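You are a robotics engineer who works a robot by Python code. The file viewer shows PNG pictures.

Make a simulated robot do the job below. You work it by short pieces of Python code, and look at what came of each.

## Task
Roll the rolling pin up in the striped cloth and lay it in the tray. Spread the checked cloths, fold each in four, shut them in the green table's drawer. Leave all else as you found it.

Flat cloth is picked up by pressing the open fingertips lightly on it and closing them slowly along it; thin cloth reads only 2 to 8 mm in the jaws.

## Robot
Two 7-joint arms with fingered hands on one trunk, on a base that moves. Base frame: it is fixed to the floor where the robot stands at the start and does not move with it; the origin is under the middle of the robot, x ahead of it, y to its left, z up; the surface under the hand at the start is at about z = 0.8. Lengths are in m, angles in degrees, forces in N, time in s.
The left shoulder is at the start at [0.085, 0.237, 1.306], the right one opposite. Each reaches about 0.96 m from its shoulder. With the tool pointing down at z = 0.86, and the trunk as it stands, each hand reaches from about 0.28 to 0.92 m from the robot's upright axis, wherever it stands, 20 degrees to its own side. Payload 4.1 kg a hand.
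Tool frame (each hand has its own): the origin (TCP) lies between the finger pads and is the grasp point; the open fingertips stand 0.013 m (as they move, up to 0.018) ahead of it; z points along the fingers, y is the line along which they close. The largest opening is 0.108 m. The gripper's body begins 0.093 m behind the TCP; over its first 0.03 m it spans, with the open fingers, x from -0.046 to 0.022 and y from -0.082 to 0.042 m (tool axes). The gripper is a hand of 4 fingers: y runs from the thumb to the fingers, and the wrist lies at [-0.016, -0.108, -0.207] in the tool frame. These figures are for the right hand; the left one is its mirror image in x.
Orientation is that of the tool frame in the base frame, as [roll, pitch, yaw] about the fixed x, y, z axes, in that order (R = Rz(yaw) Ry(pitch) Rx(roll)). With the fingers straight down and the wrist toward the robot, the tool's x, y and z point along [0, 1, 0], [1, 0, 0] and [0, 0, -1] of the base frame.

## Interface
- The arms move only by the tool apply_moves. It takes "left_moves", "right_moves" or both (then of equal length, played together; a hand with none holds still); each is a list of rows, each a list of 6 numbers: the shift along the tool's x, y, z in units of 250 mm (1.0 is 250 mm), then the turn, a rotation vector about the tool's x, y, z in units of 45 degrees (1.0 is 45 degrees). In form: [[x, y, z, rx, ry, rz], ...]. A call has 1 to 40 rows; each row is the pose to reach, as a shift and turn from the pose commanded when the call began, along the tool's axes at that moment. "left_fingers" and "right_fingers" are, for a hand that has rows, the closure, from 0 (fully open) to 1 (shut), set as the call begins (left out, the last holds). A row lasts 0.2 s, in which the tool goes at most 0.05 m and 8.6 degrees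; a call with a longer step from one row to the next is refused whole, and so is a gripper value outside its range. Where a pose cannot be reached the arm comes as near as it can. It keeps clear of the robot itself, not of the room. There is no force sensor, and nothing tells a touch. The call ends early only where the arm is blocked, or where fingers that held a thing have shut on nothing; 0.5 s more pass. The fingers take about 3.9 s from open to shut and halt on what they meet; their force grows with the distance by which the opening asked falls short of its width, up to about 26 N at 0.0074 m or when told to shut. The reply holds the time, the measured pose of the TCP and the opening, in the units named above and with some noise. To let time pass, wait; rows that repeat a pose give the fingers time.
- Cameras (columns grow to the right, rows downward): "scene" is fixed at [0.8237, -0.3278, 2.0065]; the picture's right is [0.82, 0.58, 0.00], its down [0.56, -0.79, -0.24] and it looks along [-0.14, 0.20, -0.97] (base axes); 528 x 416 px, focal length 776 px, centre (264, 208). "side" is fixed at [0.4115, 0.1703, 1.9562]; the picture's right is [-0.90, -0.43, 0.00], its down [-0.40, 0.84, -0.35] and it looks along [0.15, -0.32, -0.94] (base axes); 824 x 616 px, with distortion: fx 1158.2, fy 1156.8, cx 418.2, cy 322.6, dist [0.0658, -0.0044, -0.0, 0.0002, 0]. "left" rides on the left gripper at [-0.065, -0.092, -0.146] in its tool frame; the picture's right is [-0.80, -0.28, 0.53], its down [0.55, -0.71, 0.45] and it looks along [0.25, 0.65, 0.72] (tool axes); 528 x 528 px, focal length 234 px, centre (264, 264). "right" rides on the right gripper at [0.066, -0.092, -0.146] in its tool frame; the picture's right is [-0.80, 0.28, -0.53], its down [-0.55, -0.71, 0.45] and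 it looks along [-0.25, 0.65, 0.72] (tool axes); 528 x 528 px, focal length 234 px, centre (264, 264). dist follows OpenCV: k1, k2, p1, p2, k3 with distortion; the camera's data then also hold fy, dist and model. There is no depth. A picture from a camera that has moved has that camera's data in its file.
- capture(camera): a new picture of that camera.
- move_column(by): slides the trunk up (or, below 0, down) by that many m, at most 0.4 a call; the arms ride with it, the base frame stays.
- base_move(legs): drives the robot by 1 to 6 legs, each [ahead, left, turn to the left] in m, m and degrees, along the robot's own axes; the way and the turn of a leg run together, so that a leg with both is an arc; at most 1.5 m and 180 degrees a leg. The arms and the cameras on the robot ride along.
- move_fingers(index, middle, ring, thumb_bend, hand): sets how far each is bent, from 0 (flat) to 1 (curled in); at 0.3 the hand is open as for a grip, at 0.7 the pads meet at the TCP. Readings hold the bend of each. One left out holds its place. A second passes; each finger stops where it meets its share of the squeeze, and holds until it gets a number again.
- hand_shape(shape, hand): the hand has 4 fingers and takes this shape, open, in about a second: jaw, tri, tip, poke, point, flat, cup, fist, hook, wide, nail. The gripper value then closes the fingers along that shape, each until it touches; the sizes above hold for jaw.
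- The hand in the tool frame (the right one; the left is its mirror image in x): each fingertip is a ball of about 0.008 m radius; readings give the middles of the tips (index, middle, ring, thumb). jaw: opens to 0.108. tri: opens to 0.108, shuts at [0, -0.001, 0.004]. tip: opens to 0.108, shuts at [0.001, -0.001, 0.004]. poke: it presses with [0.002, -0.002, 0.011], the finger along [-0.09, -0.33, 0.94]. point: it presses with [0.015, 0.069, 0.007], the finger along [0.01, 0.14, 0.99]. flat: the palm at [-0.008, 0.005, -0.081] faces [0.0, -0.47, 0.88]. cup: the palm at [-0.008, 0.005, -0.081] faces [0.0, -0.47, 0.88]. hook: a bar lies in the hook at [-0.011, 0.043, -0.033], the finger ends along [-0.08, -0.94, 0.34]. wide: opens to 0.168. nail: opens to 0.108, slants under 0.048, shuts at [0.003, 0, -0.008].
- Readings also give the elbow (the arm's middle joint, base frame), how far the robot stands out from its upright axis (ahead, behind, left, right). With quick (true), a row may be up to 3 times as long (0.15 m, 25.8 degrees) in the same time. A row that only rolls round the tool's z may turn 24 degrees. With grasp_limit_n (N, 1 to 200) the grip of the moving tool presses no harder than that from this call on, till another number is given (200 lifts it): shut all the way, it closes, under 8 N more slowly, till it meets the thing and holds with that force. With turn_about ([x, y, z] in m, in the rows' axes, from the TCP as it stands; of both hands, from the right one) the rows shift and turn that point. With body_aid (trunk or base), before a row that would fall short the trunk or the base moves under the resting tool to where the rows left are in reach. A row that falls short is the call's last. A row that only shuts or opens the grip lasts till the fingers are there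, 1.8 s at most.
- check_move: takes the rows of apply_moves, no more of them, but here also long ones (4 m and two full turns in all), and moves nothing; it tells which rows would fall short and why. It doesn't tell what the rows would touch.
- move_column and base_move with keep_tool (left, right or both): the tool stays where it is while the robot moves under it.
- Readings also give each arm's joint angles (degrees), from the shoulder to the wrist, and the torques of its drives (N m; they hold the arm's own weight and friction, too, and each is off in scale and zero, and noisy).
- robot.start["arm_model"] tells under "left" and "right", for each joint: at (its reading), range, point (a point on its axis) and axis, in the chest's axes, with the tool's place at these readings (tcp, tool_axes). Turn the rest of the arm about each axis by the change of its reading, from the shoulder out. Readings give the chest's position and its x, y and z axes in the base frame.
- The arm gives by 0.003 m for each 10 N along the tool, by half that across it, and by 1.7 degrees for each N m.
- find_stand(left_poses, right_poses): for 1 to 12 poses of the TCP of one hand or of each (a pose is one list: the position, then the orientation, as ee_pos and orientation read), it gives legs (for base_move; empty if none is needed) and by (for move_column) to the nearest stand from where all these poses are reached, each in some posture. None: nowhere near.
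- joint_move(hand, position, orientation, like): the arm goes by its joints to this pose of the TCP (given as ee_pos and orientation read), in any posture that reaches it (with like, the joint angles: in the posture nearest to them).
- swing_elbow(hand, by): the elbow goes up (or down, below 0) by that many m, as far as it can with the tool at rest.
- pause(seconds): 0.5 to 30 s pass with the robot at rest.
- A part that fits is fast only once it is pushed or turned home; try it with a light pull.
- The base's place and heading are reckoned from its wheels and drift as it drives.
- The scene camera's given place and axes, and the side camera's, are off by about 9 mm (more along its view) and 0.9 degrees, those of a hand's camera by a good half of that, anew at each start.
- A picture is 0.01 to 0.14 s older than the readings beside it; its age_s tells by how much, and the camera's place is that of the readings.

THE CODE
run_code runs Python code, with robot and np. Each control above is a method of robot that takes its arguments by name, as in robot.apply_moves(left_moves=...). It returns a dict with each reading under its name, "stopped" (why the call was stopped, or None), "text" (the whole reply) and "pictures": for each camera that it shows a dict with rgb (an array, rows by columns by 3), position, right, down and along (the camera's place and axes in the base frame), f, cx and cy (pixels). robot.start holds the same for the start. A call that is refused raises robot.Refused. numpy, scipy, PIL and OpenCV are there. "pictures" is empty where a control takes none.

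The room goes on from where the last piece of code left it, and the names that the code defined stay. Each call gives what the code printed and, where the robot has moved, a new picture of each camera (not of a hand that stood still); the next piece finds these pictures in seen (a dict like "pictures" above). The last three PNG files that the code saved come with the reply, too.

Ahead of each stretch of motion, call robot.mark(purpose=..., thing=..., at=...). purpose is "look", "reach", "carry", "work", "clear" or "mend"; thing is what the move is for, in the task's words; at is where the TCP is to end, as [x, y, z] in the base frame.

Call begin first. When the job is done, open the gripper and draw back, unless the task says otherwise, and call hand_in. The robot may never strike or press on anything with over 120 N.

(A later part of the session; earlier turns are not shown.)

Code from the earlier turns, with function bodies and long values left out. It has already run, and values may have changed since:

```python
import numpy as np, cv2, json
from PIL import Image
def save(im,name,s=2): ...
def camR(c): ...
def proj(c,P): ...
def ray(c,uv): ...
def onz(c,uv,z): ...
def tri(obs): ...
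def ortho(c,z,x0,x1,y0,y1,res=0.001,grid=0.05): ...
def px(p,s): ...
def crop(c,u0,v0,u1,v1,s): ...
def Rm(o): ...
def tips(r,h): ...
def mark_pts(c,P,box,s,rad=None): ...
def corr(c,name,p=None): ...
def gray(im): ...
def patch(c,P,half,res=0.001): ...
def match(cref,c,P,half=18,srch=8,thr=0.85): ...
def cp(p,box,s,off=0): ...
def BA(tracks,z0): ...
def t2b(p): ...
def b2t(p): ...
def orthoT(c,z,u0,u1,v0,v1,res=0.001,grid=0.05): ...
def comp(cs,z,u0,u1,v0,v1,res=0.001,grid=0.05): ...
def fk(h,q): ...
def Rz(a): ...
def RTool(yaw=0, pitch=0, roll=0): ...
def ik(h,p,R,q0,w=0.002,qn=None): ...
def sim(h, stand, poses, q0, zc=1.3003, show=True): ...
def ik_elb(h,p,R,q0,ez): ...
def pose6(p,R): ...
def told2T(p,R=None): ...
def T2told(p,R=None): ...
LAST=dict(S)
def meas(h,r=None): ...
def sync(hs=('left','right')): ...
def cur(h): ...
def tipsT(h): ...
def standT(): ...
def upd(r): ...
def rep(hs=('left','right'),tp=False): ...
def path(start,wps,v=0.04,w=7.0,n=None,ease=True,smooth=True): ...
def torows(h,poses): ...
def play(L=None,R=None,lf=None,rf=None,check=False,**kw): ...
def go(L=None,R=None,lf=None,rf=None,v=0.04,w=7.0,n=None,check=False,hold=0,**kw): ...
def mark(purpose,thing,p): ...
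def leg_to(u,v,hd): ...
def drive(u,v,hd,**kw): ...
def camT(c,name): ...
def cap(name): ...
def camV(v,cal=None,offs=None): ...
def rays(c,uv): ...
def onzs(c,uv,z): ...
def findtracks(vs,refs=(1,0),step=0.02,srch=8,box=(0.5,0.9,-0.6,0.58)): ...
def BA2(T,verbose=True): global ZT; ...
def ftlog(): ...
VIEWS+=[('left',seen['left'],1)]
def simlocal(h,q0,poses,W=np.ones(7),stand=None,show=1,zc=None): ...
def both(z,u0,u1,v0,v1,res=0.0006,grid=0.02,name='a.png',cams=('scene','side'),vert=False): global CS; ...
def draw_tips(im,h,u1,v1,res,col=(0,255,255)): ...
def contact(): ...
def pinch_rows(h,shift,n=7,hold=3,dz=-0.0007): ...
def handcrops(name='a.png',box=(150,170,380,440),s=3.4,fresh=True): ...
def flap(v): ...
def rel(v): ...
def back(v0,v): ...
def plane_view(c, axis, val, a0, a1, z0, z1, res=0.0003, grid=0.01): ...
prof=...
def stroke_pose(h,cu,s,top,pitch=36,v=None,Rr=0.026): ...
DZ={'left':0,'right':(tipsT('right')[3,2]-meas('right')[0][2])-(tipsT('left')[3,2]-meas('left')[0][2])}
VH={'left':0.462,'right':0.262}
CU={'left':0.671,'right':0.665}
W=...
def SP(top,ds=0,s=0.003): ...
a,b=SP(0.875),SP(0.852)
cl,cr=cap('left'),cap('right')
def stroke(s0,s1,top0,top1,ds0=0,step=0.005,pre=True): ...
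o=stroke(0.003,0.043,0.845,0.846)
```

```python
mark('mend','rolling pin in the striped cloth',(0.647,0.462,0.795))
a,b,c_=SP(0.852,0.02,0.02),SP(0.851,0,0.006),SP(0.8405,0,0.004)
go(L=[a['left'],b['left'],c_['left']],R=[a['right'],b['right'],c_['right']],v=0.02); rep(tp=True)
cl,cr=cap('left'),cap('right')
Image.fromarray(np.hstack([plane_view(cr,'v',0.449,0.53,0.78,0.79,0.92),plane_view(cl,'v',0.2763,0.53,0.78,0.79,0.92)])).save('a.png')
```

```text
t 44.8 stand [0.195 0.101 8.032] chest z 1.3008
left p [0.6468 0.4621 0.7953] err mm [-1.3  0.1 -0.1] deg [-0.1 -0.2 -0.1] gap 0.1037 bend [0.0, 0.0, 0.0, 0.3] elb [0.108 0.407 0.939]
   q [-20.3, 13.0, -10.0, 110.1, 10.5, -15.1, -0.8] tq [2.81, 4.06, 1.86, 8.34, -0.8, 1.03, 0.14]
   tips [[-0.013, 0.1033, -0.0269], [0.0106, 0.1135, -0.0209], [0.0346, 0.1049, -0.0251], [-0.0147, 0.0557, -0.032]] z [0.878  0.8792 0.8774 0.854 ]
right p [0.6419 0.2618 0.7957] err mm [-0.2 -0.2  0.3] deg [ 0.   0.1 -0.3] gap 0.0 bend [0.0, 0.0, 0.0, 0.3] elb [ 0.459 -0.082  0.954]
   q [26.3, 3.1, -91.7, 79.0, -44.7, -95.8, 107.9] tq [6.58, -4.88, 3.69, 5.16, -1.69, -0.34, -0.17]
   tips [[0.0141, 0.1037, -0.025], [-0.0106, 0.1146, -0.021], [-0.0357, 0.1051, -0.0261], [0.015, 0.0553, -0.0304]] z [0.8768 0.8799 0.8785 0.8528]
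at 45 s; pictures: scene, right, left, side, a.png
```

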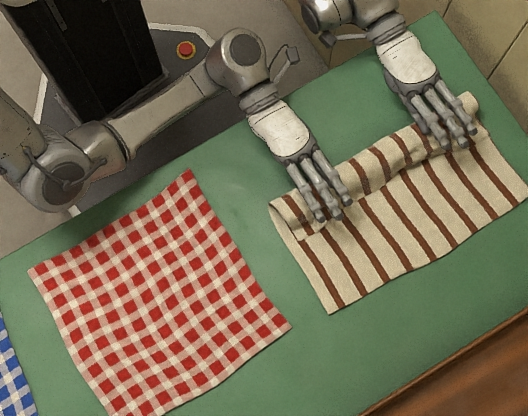

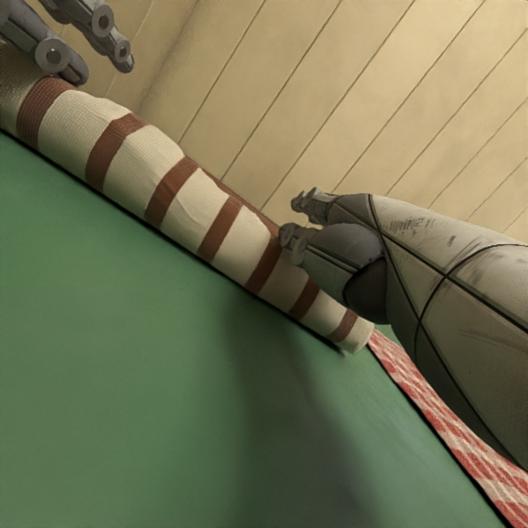

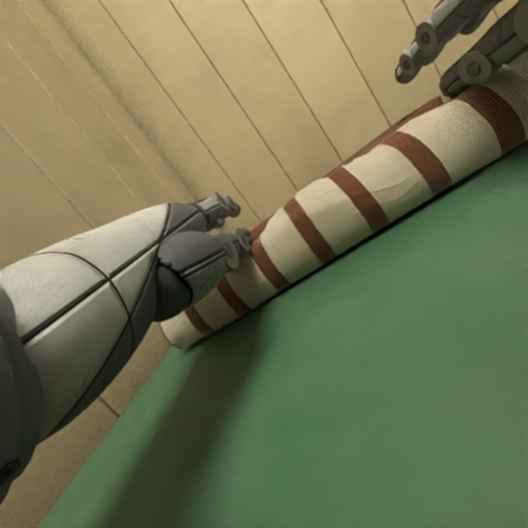

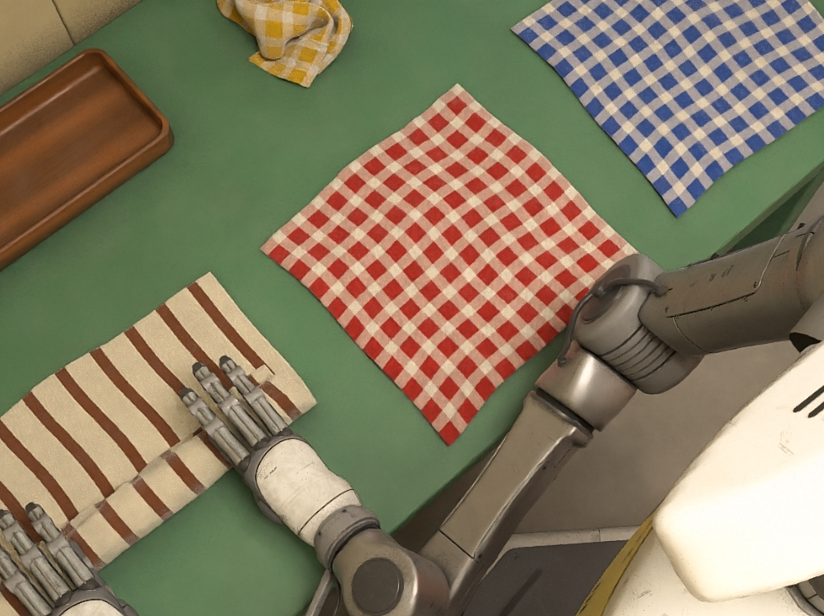

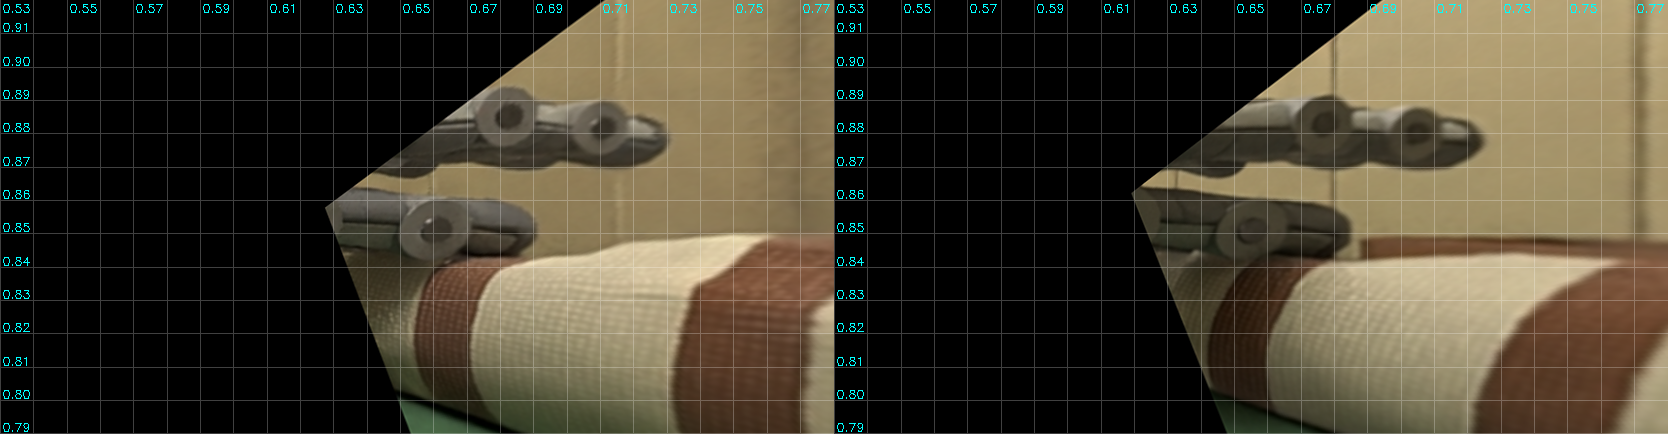

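```python
mark('work','rolling pin in the striped cloth',(0.845,0.462,0.792))
o=stroke(0.004,0.044,0.8395,0.8395,pre=False)
play(L=o['left'],R=o['right']); rep(tp=True)
both(0.825,0.55,0.95,0.14,0.6,name='b.png')
```

```text
t 46.9 stand [0.195 0.101 8.032] chest z 1.3005
left p [0.7265 0.4614 0.798 ] err mm [-1.1 -0.6  4.7] deg [-0.1 -0.2 -0.1] gap 0.1037 bend [0.0, 0.0, 0.0, 0.3] elb [0.186 0.408 0.923]
   q [-9.1, 10.8, -8.7, 101.9, 9.9, -18.4, -0.3] tq [4.32, 3.25, 2.53, 4.36, -0.79, -0.28, -0.25]
   tips [[-0.013, 0.1033, -0.0269], [0.0106, 0.1135, -0.0209], [0.0346, 0.1049, -0.0251], [-0.0146, 0.0523, -0.0292]] z [0.8807 0.8819 0.8801 0.8525]
right p [0.7202 0.2621 0.7979] err mm [-1.4  0.1  4.6] deg [ 0.4  0.2 -0.2] gap 0.0 bend [0.0, 0.0, 0.0, 0.7] elb [ 0.495 -0.08   0.972]
   q [31.7, 4.4, -86.9, 73.9, -40.3, -87.8, 109.0] tq [5.72, -1.79, 2.93, 2.37, 1.45, 0.54, -0.38]
   tips [[0.0141, 0.1037, -0.025], [-0.0106, 0.1146, -0.021], [-0.0357, 0.1051, -0.0261], [0.0149, 0.0562, -0.034]] z [0.8789 0.8819 0.8803 0.8585]
at 47 s; pictures: scene, right, left, side, b.png
```

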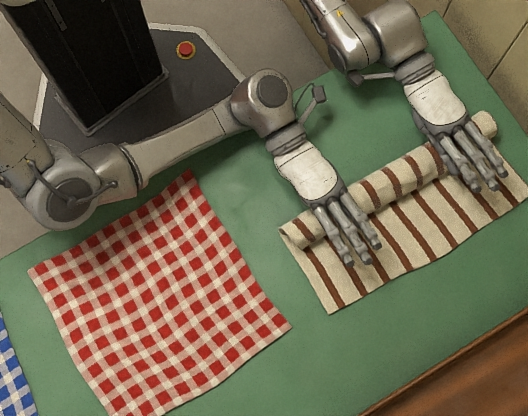

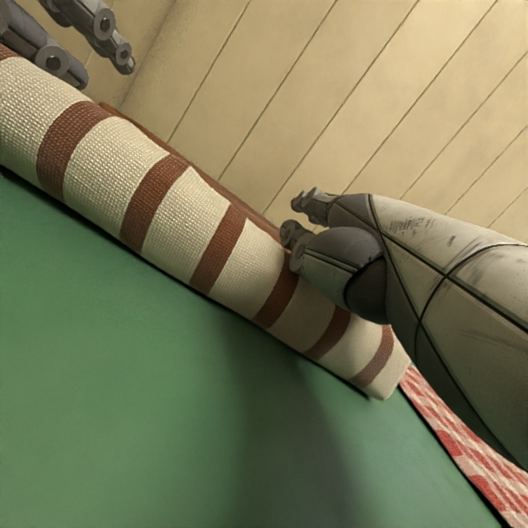

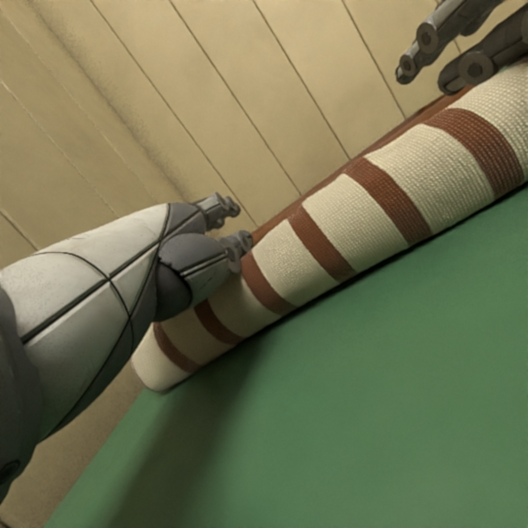

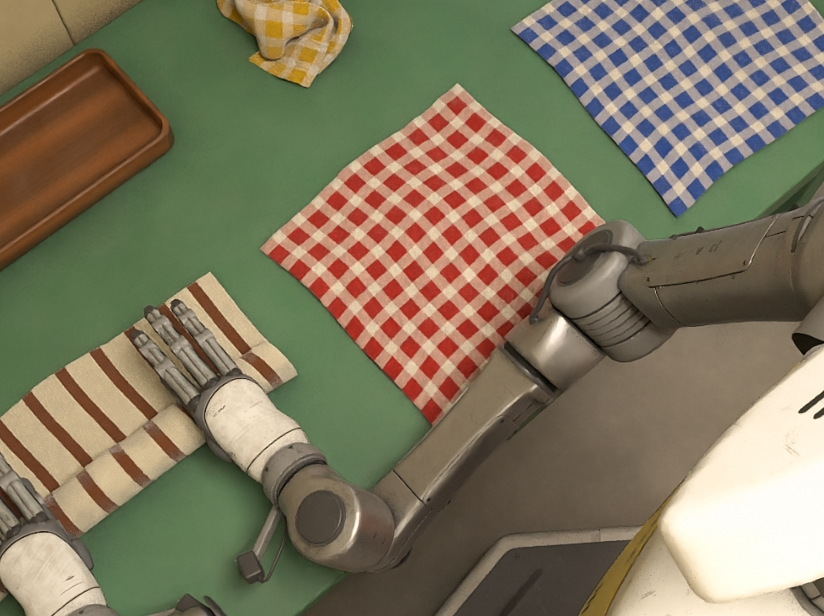

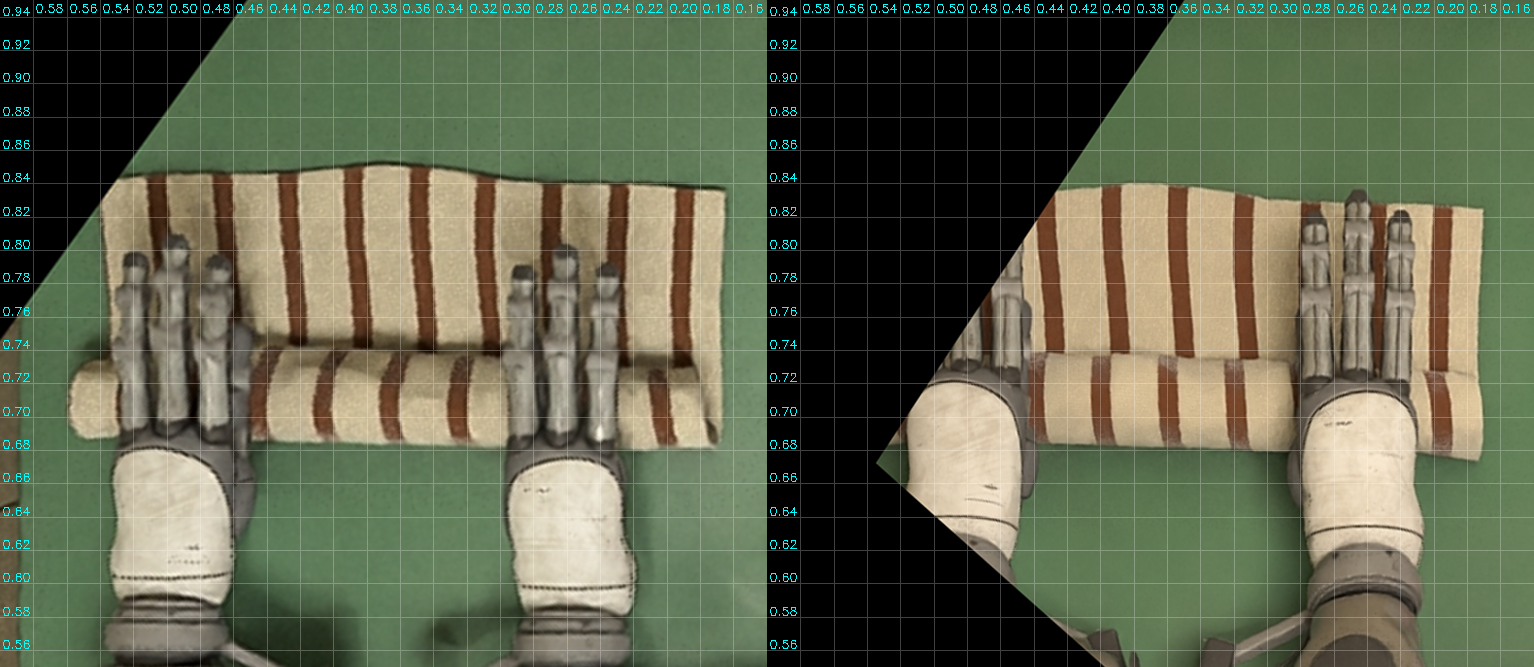

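```python
o=stroke(0.044,0.104,0.8425,0.843,ds0=0.04,pre=False)
play(L=o['left'],R=o['right']); rep(tp=True)
both(0.825,0.55,0.95,0.14,0.6,name='b.png')
```

```text
t 49.8 stand [0.195 0.101 8.032] chest z 1.3002
left p [0.8467 0.4614 0.7919] err mm [-0.9 -0.6  1.3] deg [-0.   0.5  0. ] gap 0.1037 bend [0.0, 0.0, 0.0, 0.19] elb [0.307 0.405 0.928]
   q [8.0, 8.0, -6.3, 83.5, 9.8, -17.7, -0.9] tq [11.42, 3.48, 2.3, 6.58, -0.79, 0.88, -0.04]
   tips [[-0.013, 0.1033, -0.0269], [0.0106, 0.1135, -0.0209], [0.0346, 0.1049, -0.0251], [-0.0139, 0.052, -0.0289]] z [0.8738 0.8748 0.8733 0.8456]
right p [0.8423 0.2611 0.7921] err mm [ 0.8 -0.9  1.5] deg [ 0.2  0.7 -0.2] gap 0.0 bend [0.0, 0.0, 0.0, 0.7] elb [ 0.542 -0.058  1.007]
   q [40.7, 3.7, -83.2, 58.4, -33.3, -73.4, 113.2] tq [11.04, -3.08, 4.36, 2.94, -1.26, -0.38, -0.14]
   tips [[0.0141, 0.1037, -0.025], [-0.0106, 0.1146, -0.021], [-0.0357, 0.1051, -0.0261], [0.0138, 0.0532, -0.0293]] z [0.8725 0.8754 0.874  0.8468]
at 50 s; pictures: scene, right, left, side, b.png
```

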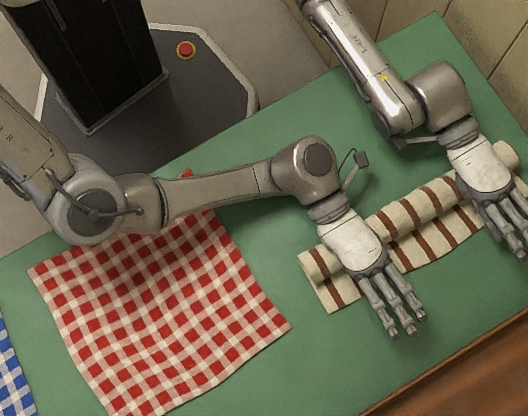

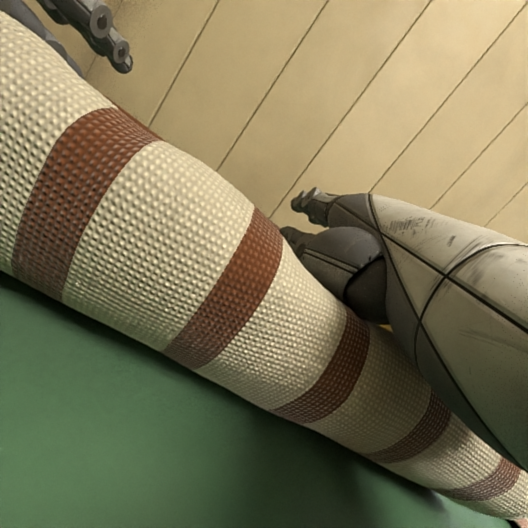

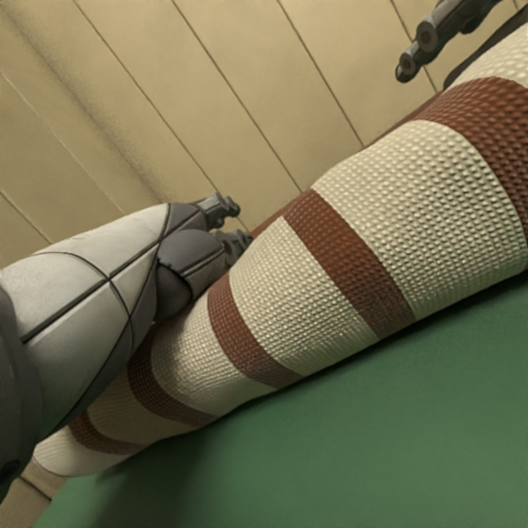

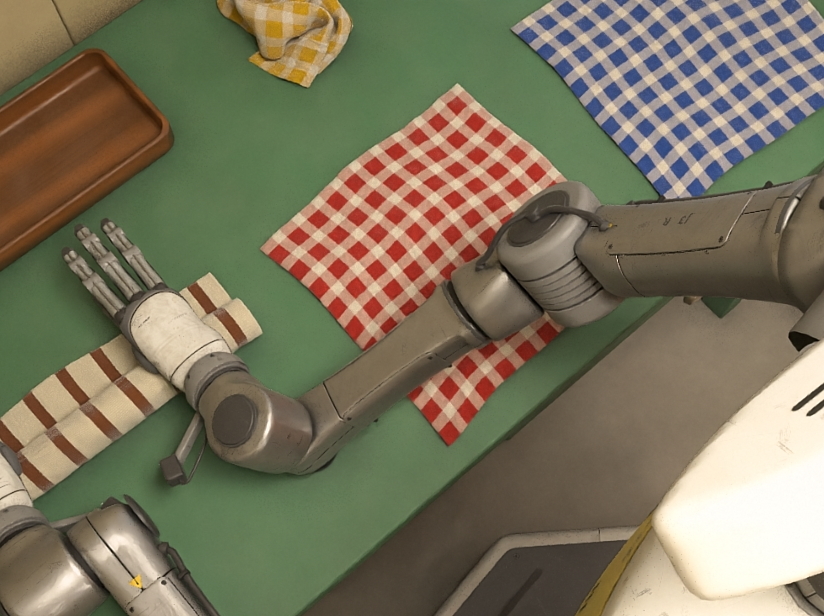

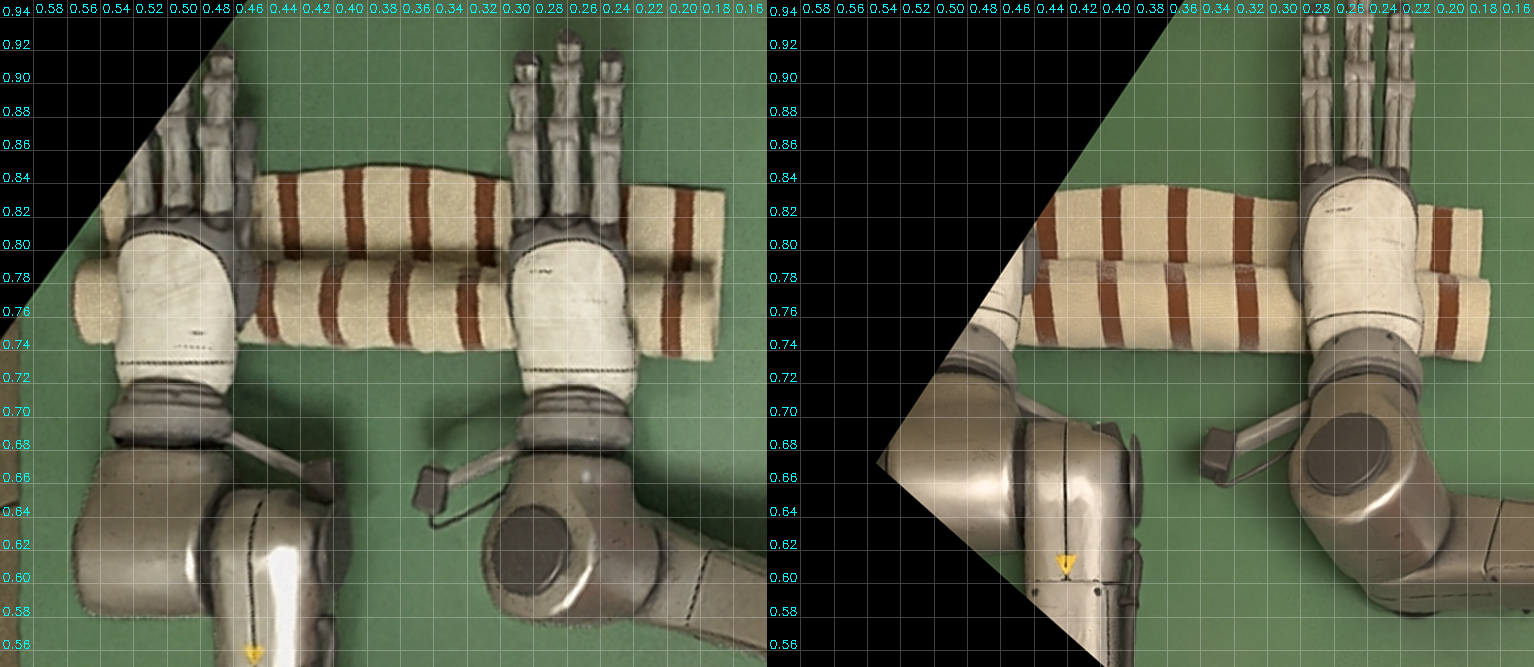

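```python
mark('reach','rolling pin in the striped cloth',(0.747,0.462,0.80))
CU={'left':0.771,'right':0.765}
a,b,c_=SP(0.868,0,0.098),SP(0.872,0,0.03),SP(0.86,0,0.005)
go(L=[a['left'],b['left'],c_['left']],R=[a['right'],b['right'],c_['right']],v=0.022); rep(tp=True)
both(0.825,0.55,0.95,0.14,0.6,name='b.png')
cl,cr=cap('left'),cap('right')
Image.fromarray(np.hstack([plane_view(cr,'v',0.449,0.63,0.88,0.79,0.92),plane_view(cl,'v',0.2763,0.63,0.88,0.79,0.92)])).save('a.png')
```

```text
t 51.9 stand [0.195 0.101 8.032] chest z 1.3005
left p [0.7485 0.4623 0.8148] err mm [-0.5  0.3 -0.2] deg [-0.  -0.1 -0.1] gap 0.1037 bend [0.0, 0.0, 0.0, 0.3] elb [0.207 0.405 0.921]
   q [-6.3, 9.7, -7.3, 102.6, 10.5, -22.0, -1.6] tq [9.7, 3.35, 1.98, 8.92, -0.9, 1.29, 0.16]
   tips [[-0.013, 0.1033, -0.0269], [0.0106, 0.1135, -0.0209], [0.0346, 0.1049, -0.0251], [-0.014, 0.0538, -0.03]] z [0.8974 0.8986 0.8969 0.8707]
right p [0.7434 0.2619 0.8148] err mm [ 0.4 -0.1 -0.2] deg [ 0.1 -0.1 -0.1] gap 0.0 bend [0.0, 0.0, 0.0, 0.3] elb [ 0.51  -0.081  0.98 ]
   q [33.9, 5.3, -85.4, 75.2, -38.7, -87.4, 107.2] tq [9.92, -3.92, 5.59, 5.0, -1.96, -0.45, -0.15]
   tips [[0.0141, 0.1037, -0.025], [-0.0106, 0.1146, -0.021], [-0.0357, 0.1051, -0.0261], [0.0138, 0.0527, -0.0298]] z [0.8961 0.8993 0.8978 0.87  ]
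at 52 s; pictures: scene, right, left, side, b.png, a.png
```

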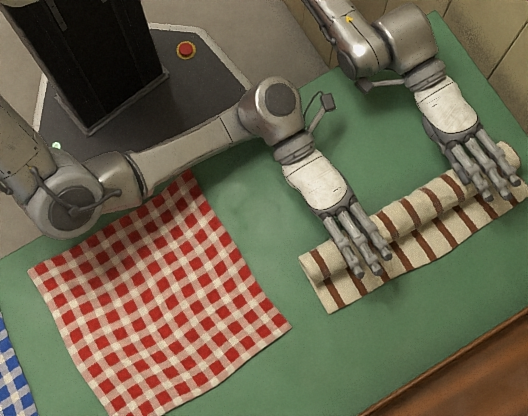

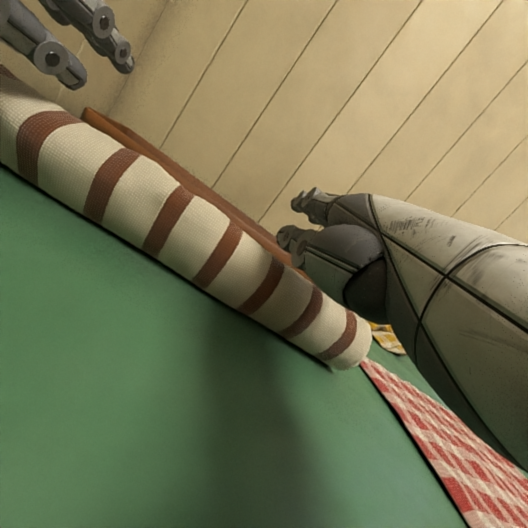

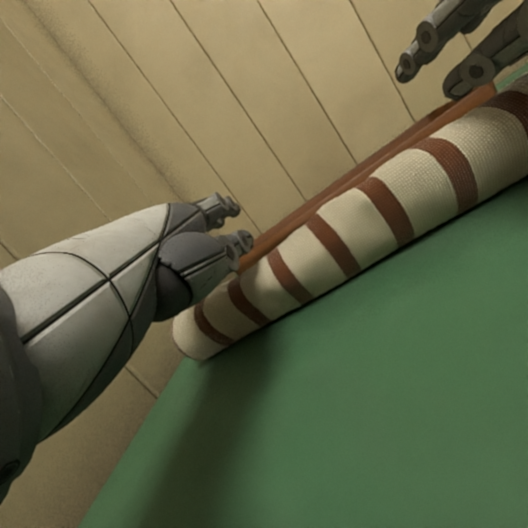

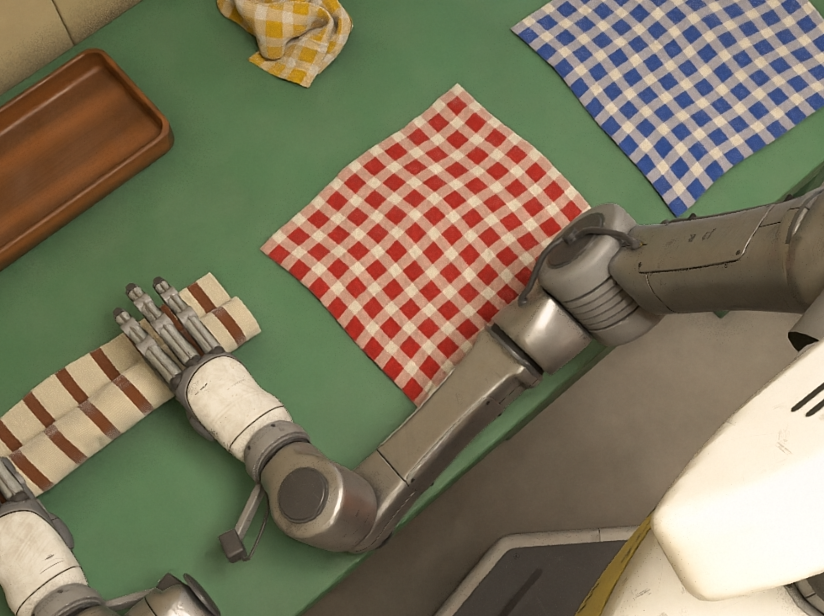

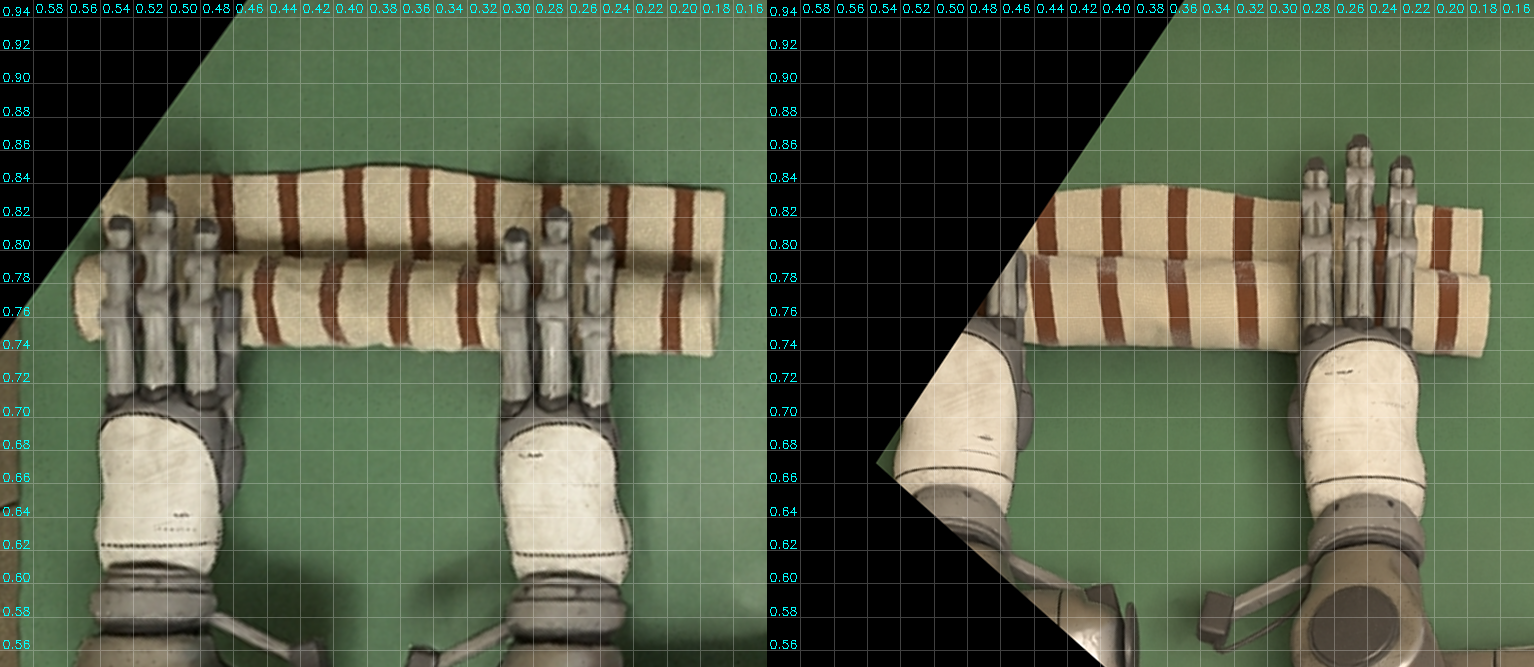

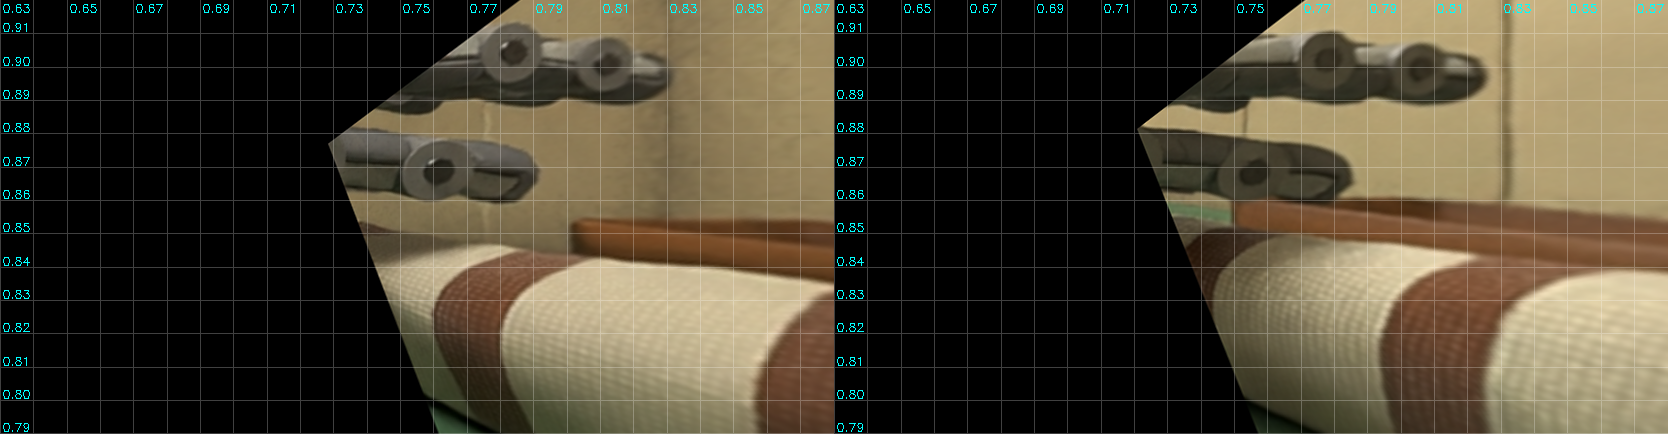

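```python
mark('work','rolling pin in the striped cloth',(0.935,0.462,0.793))
o1=stroke(0.005,0.04,0.8405,0.8435); o2=stroke(0.04,0.098,0.8435,0.8435,ds0=0.035,pre=False)
pre={h:[stroke_pose(h,CU[h],0.005,0.849)] for h in VH}
play(L=pre['left']+o1['left']+o2['left'],R=pre['right']+o1['right']+o2['right']); rep(tp=True)
both(0.825,0.6,1.0,0.14,0.6,name='b.png')
```

```text
t 56.6 stand [0.195 0.101 8.032] chest z 1.3002
left p [0.9336 0.4618 0.7949] err mm [-0.9 -0.2  3. ] deg [-0.   0.5  0. ] gap 0.1037 bend [0.0, 0.0, 0.0, 0.3] elb [0.399 0.403 0.957]
   q [21.8, 7.0, -4.1, 65.7, 12.7, -13.6, -3.7] tq [15.2, 3.59, 1.52, 5.44, -0.83, 0.35, -0.08]
   tips [[-0.013, 0.1033, -0.0269], [0.0106, 0.1135, -0.0209], [0.0346, 0.1049, -0.0251], [-0.014, 0.0538, -0.03]] z [0.8768 0.8778 0.8763 0.8506]
right p [0.9284 0.2609 0.794 ] err mm [-0.1 -1.1  2.1] deg [ 0.3  0.5 -0.1] gap 0.0 bend [0.0, 0.0, 0.0, 0.23] elb [ 0.561 -0.017  1.036]
   q [47.2, -0.7, -81.3, 38.8, -31.3, -59.2, 118.2] tq [12.39, -1.81, 3.3, 1.93, -0.91, -0.26, -0.11]
   tips [[0.0141, 0.1037, -0.025], [-0.0106, 0.1146, -0.021], [-0.0357, 0.1051, -0.0261], [0.0148, 0.0515, -0.0279]] z [0.8746 0.8776 0.8761 0.8467]
at 57 s; pictures: scene, right, left, side, b.png
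```

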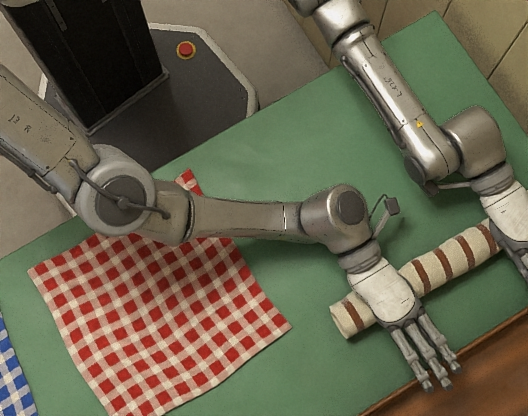

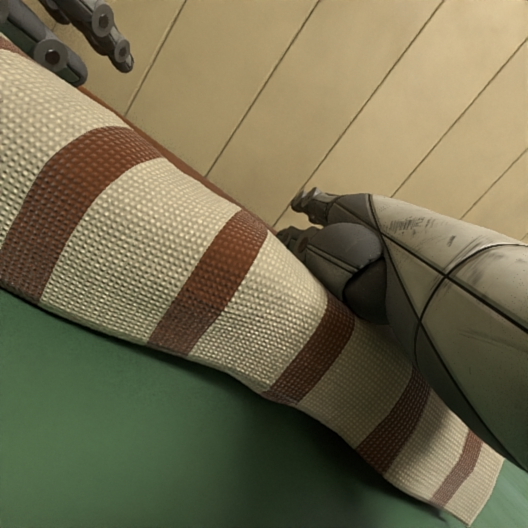

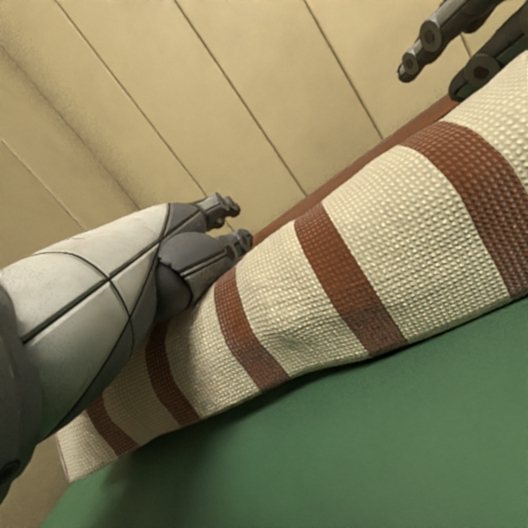

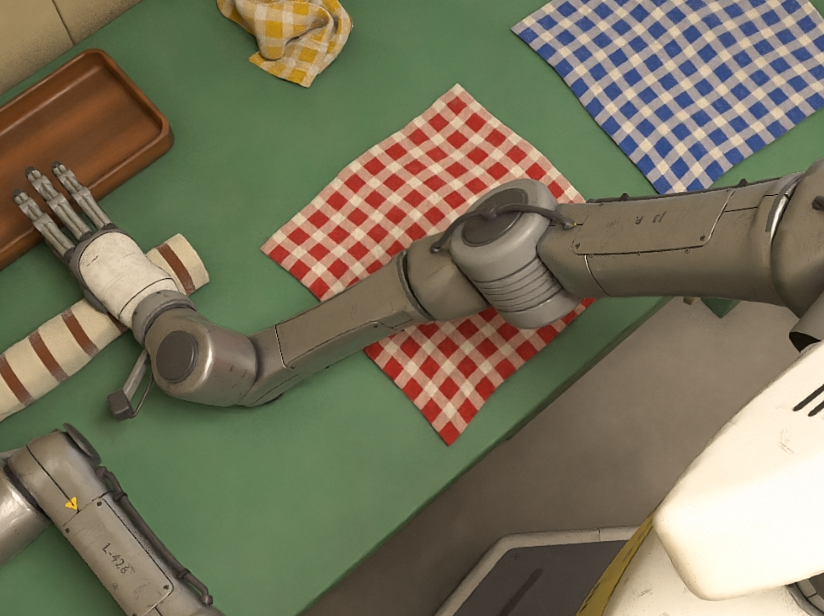

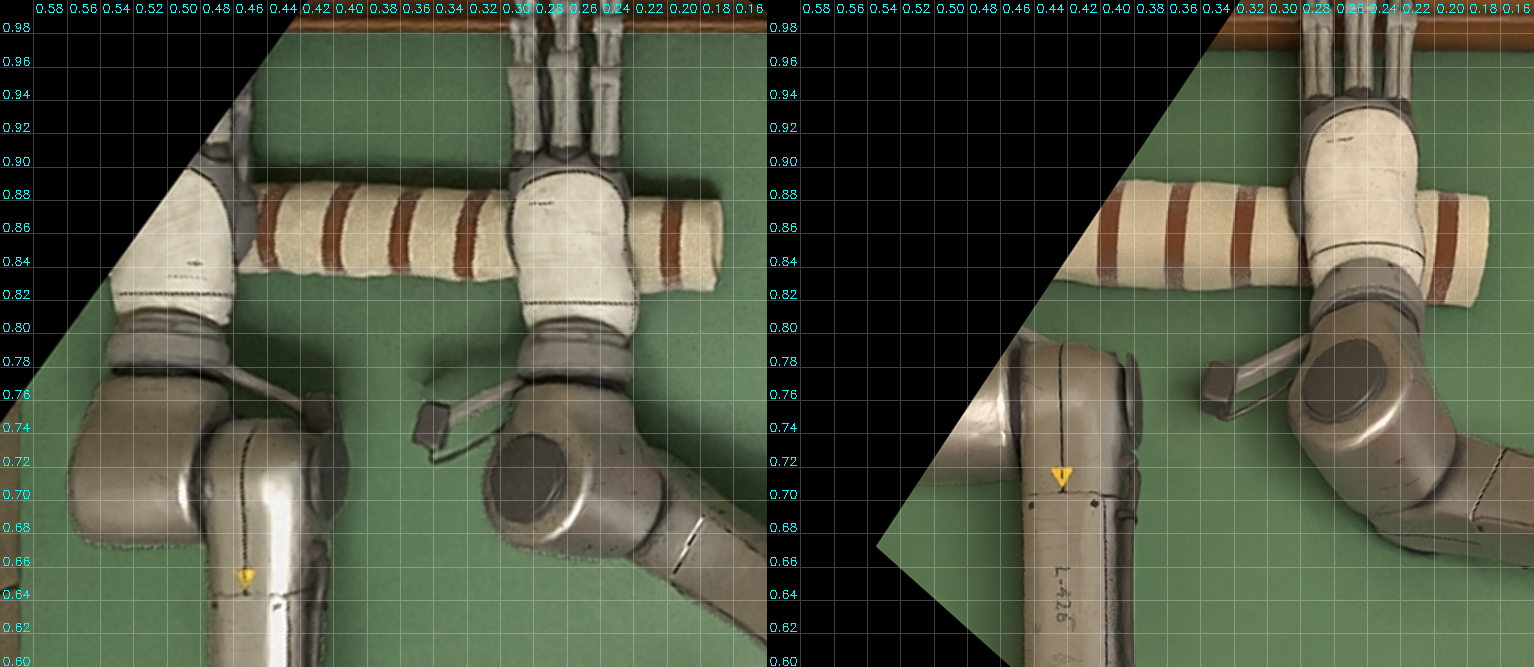

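```python
mark('reach','rolling pin in the striped cloth',(0.862,0.357,0.826))
Lw=[((0.93,0.462,0.83),RTool(0,34)),((0.89,0.42,0.875),RTool(-1,18)),((0.862,0.357,0.89),RTool(-1.7,3))]
Rw=[((0.922,0.258,0.83),RTool(0,34)),((0.83,0.10,0.90),RTool(0,22)),((0.72,-0.10,0.95),RTool(0,5))]
pl=path(cur('left'),Lw,v=0.018,w=4); pr=path(cur('right'),Rw,v=0.04); print(len(pl),len(pr))
r=play(L=pl,R=pr,check=True)
if 'every row is in reach' in r['text']:
    play(L=pl,R=pr); upd(robot.hand_shape(shape='jaw',hand='left')); rep(tp=True)
    both(0.825,0.75,1.2,0.05,0.6,res=0.0007,name='b.png')
```

```text
12 14
every row is in reach
left fingertips at the last pose, as now bent (base frame): [[1.027, -0.066, 0.922], [1.047, -0.048, 0.917], [1.048, -0.023, 0.92], [0.981, -0.046, 0.924]]
right fingertips at the last pose, as now bent (base frame): [[0.728, -0.403, 0.985], [0.729, -0.43, 0.981], [0.71, -0.448, 0.985], [0.68, -0.382, 0.982]]
t 61.9 stand [0.195 0.101 8.032] chest z 1.3003
left p [0.861  0.3565 0.8898] err mm [-1.  -0.5 -0.2] deg [-0.1  0.   0. ] gap 0.1079 bend [0.28, 0.28, 0.29, 0.06] elb [0.426 0.432 0.978]
   q [26.9, 13.0, -21.1, 93.8, 9.2, -74.7, 21.2] tq [20.85, 1.99, 3.32, 7.79, -1.18, 0.92, 0.09]
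   tips [[-0.0088, 0.0636, 0.0034], [0.0097, 0.0663, 0.0034], [0.0278, 0.0651, -0.0011], [0.0055, -0.0537, 0.0035]] z [0.8897 0.8899 0.8943 0.8835]
right p [ 0.7191 -0.1001  0.9497] err mm [-0.9 -0.1 -0.3] deg [-0.1  0.  -0.2] gap 0.0 bend [0.0, 0.0, 0.0, 0.3] elb [ 0.472 -0.433  1.142]
   q [23.1, 64.8, -57.8, 139.1, 8.3, -82.1, 86.0] tq [7.69, 8.76, 7.36, 4.21, -2.33, 0.08, -0.07]
   tips [[0.0141, 0.1037, -0.025], [-0.0106, 0.1146, -0.021], [-0.0357, 0.1051, -0.0261], [0.0136, 0.055, -0.0301]] z [0.9836 0.9806 0.9849 0.9845]
at 62 s; pictures: scene, right, left, side, b.png
```

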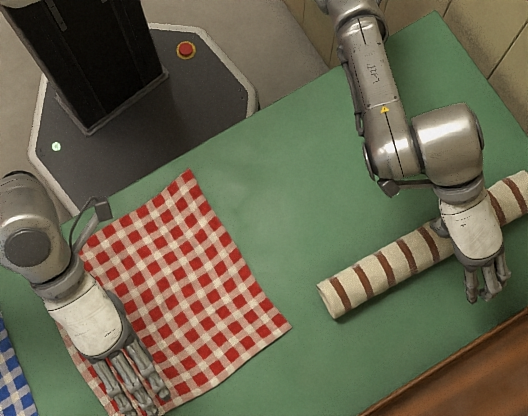

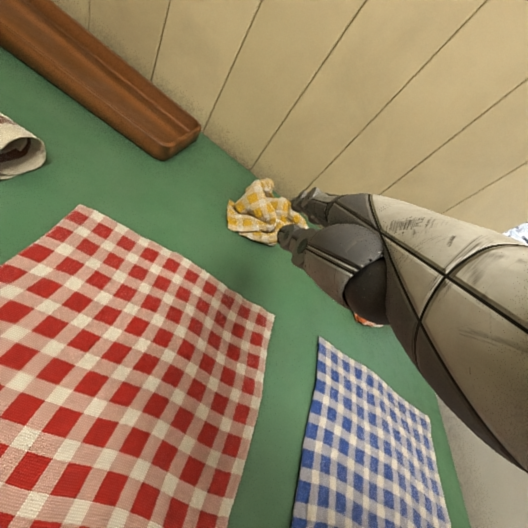

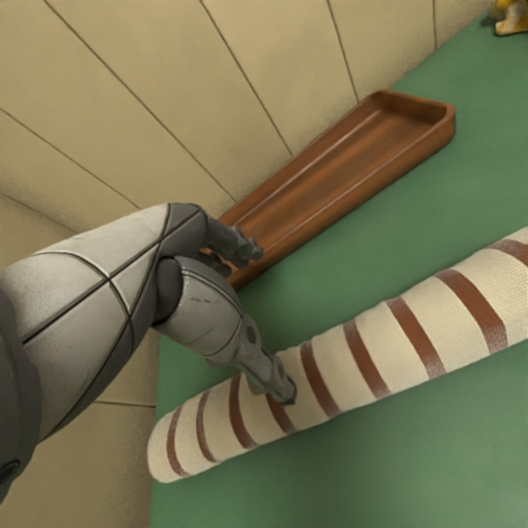

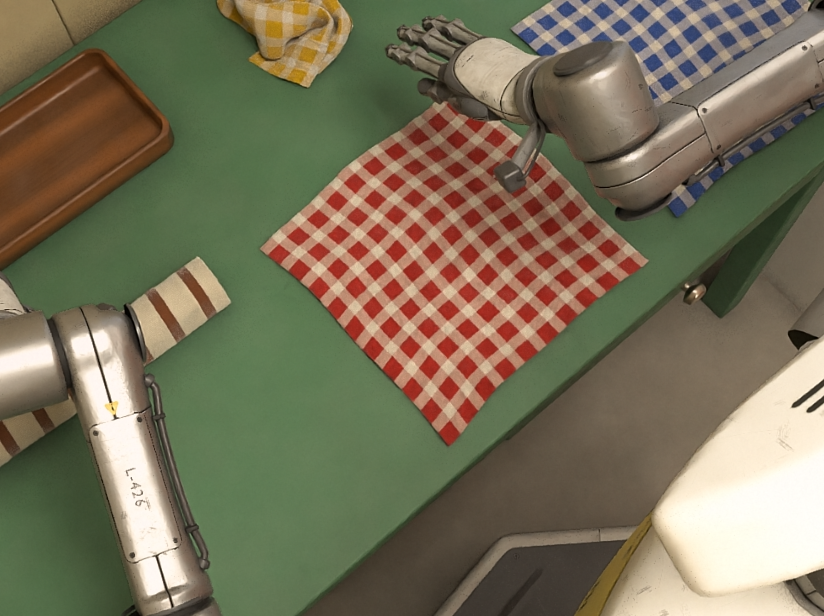

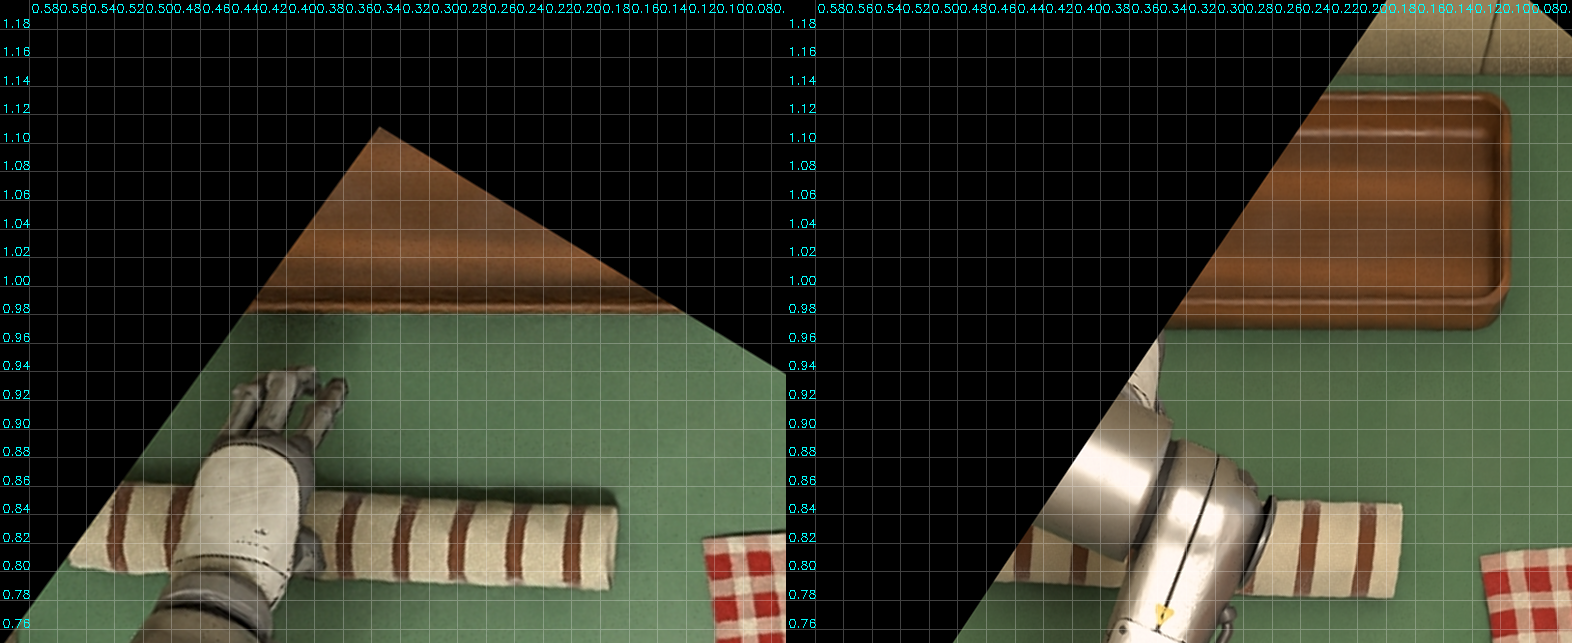

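```python
both(0.825,0.72,0.95,0.12,0.6,res=0.0006,name='b.png',cams=('scene','left'))
print(LAST['t'])
CV=[camV(v) for v in VIEWS]
ims=[ortho(c,0.826,0.94,1.18,0.06,0.62,0.0007,0.02) for c in (CV[2],CV[4],CS['left'],CV[1])]
Image.fromarray(np.vstack([np.hstack(ims[:2]),np.hstack(ims[2:])])).save('a.png')
save(crop(cap('right'),0,90,100,200,1),'c.png',6)
for pt in (0,6,12):
    go(L=[((0.826,0.357,0.826),RTool(-2,pt)),((0.9,0.345,0.9),RTool(-1,pt)),((1.07,0.33,0.89),RTool(0,pt)),((1.05,0.33,0.835),RTool(0,pt))],check=True)
```

```text
61.9
left hand would fall short: row 10, 11, 12 (row 10: the arm is stretched; short by 0.022 m and 0.0 degrees; the last pose is in reach with the trunk moved by -0.05 m; with body_aid the robot looks for a place from which the rows are in reach)
left fingertips at the last pose, as now bent (base frame): [[1.157, -0.143, 0.832], [1.167, -0.126, 0.831], [1.172, -0.109, 0.836], [1.055, -0.083, 0.831]]
every row is in reach
left fingertips at the last pose, as now bent (base frame): [[1.157, -0.143, 0.839], [1.167, -0.127, 0.838], [1.171, -0.109, 0.843], [1.055, -0.083, 0.825]]
every row is in reach
left fingertips at the last pose, as now bent (base frame): [[1.157, -0.143, 0.845], [1.166, -0.126, 0.845], [1.17, -0.108, 0.849], [1.057, -0.084, 0.82]]
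at 62 s; pictures: scene, side, b.png, a.png, c.png
```

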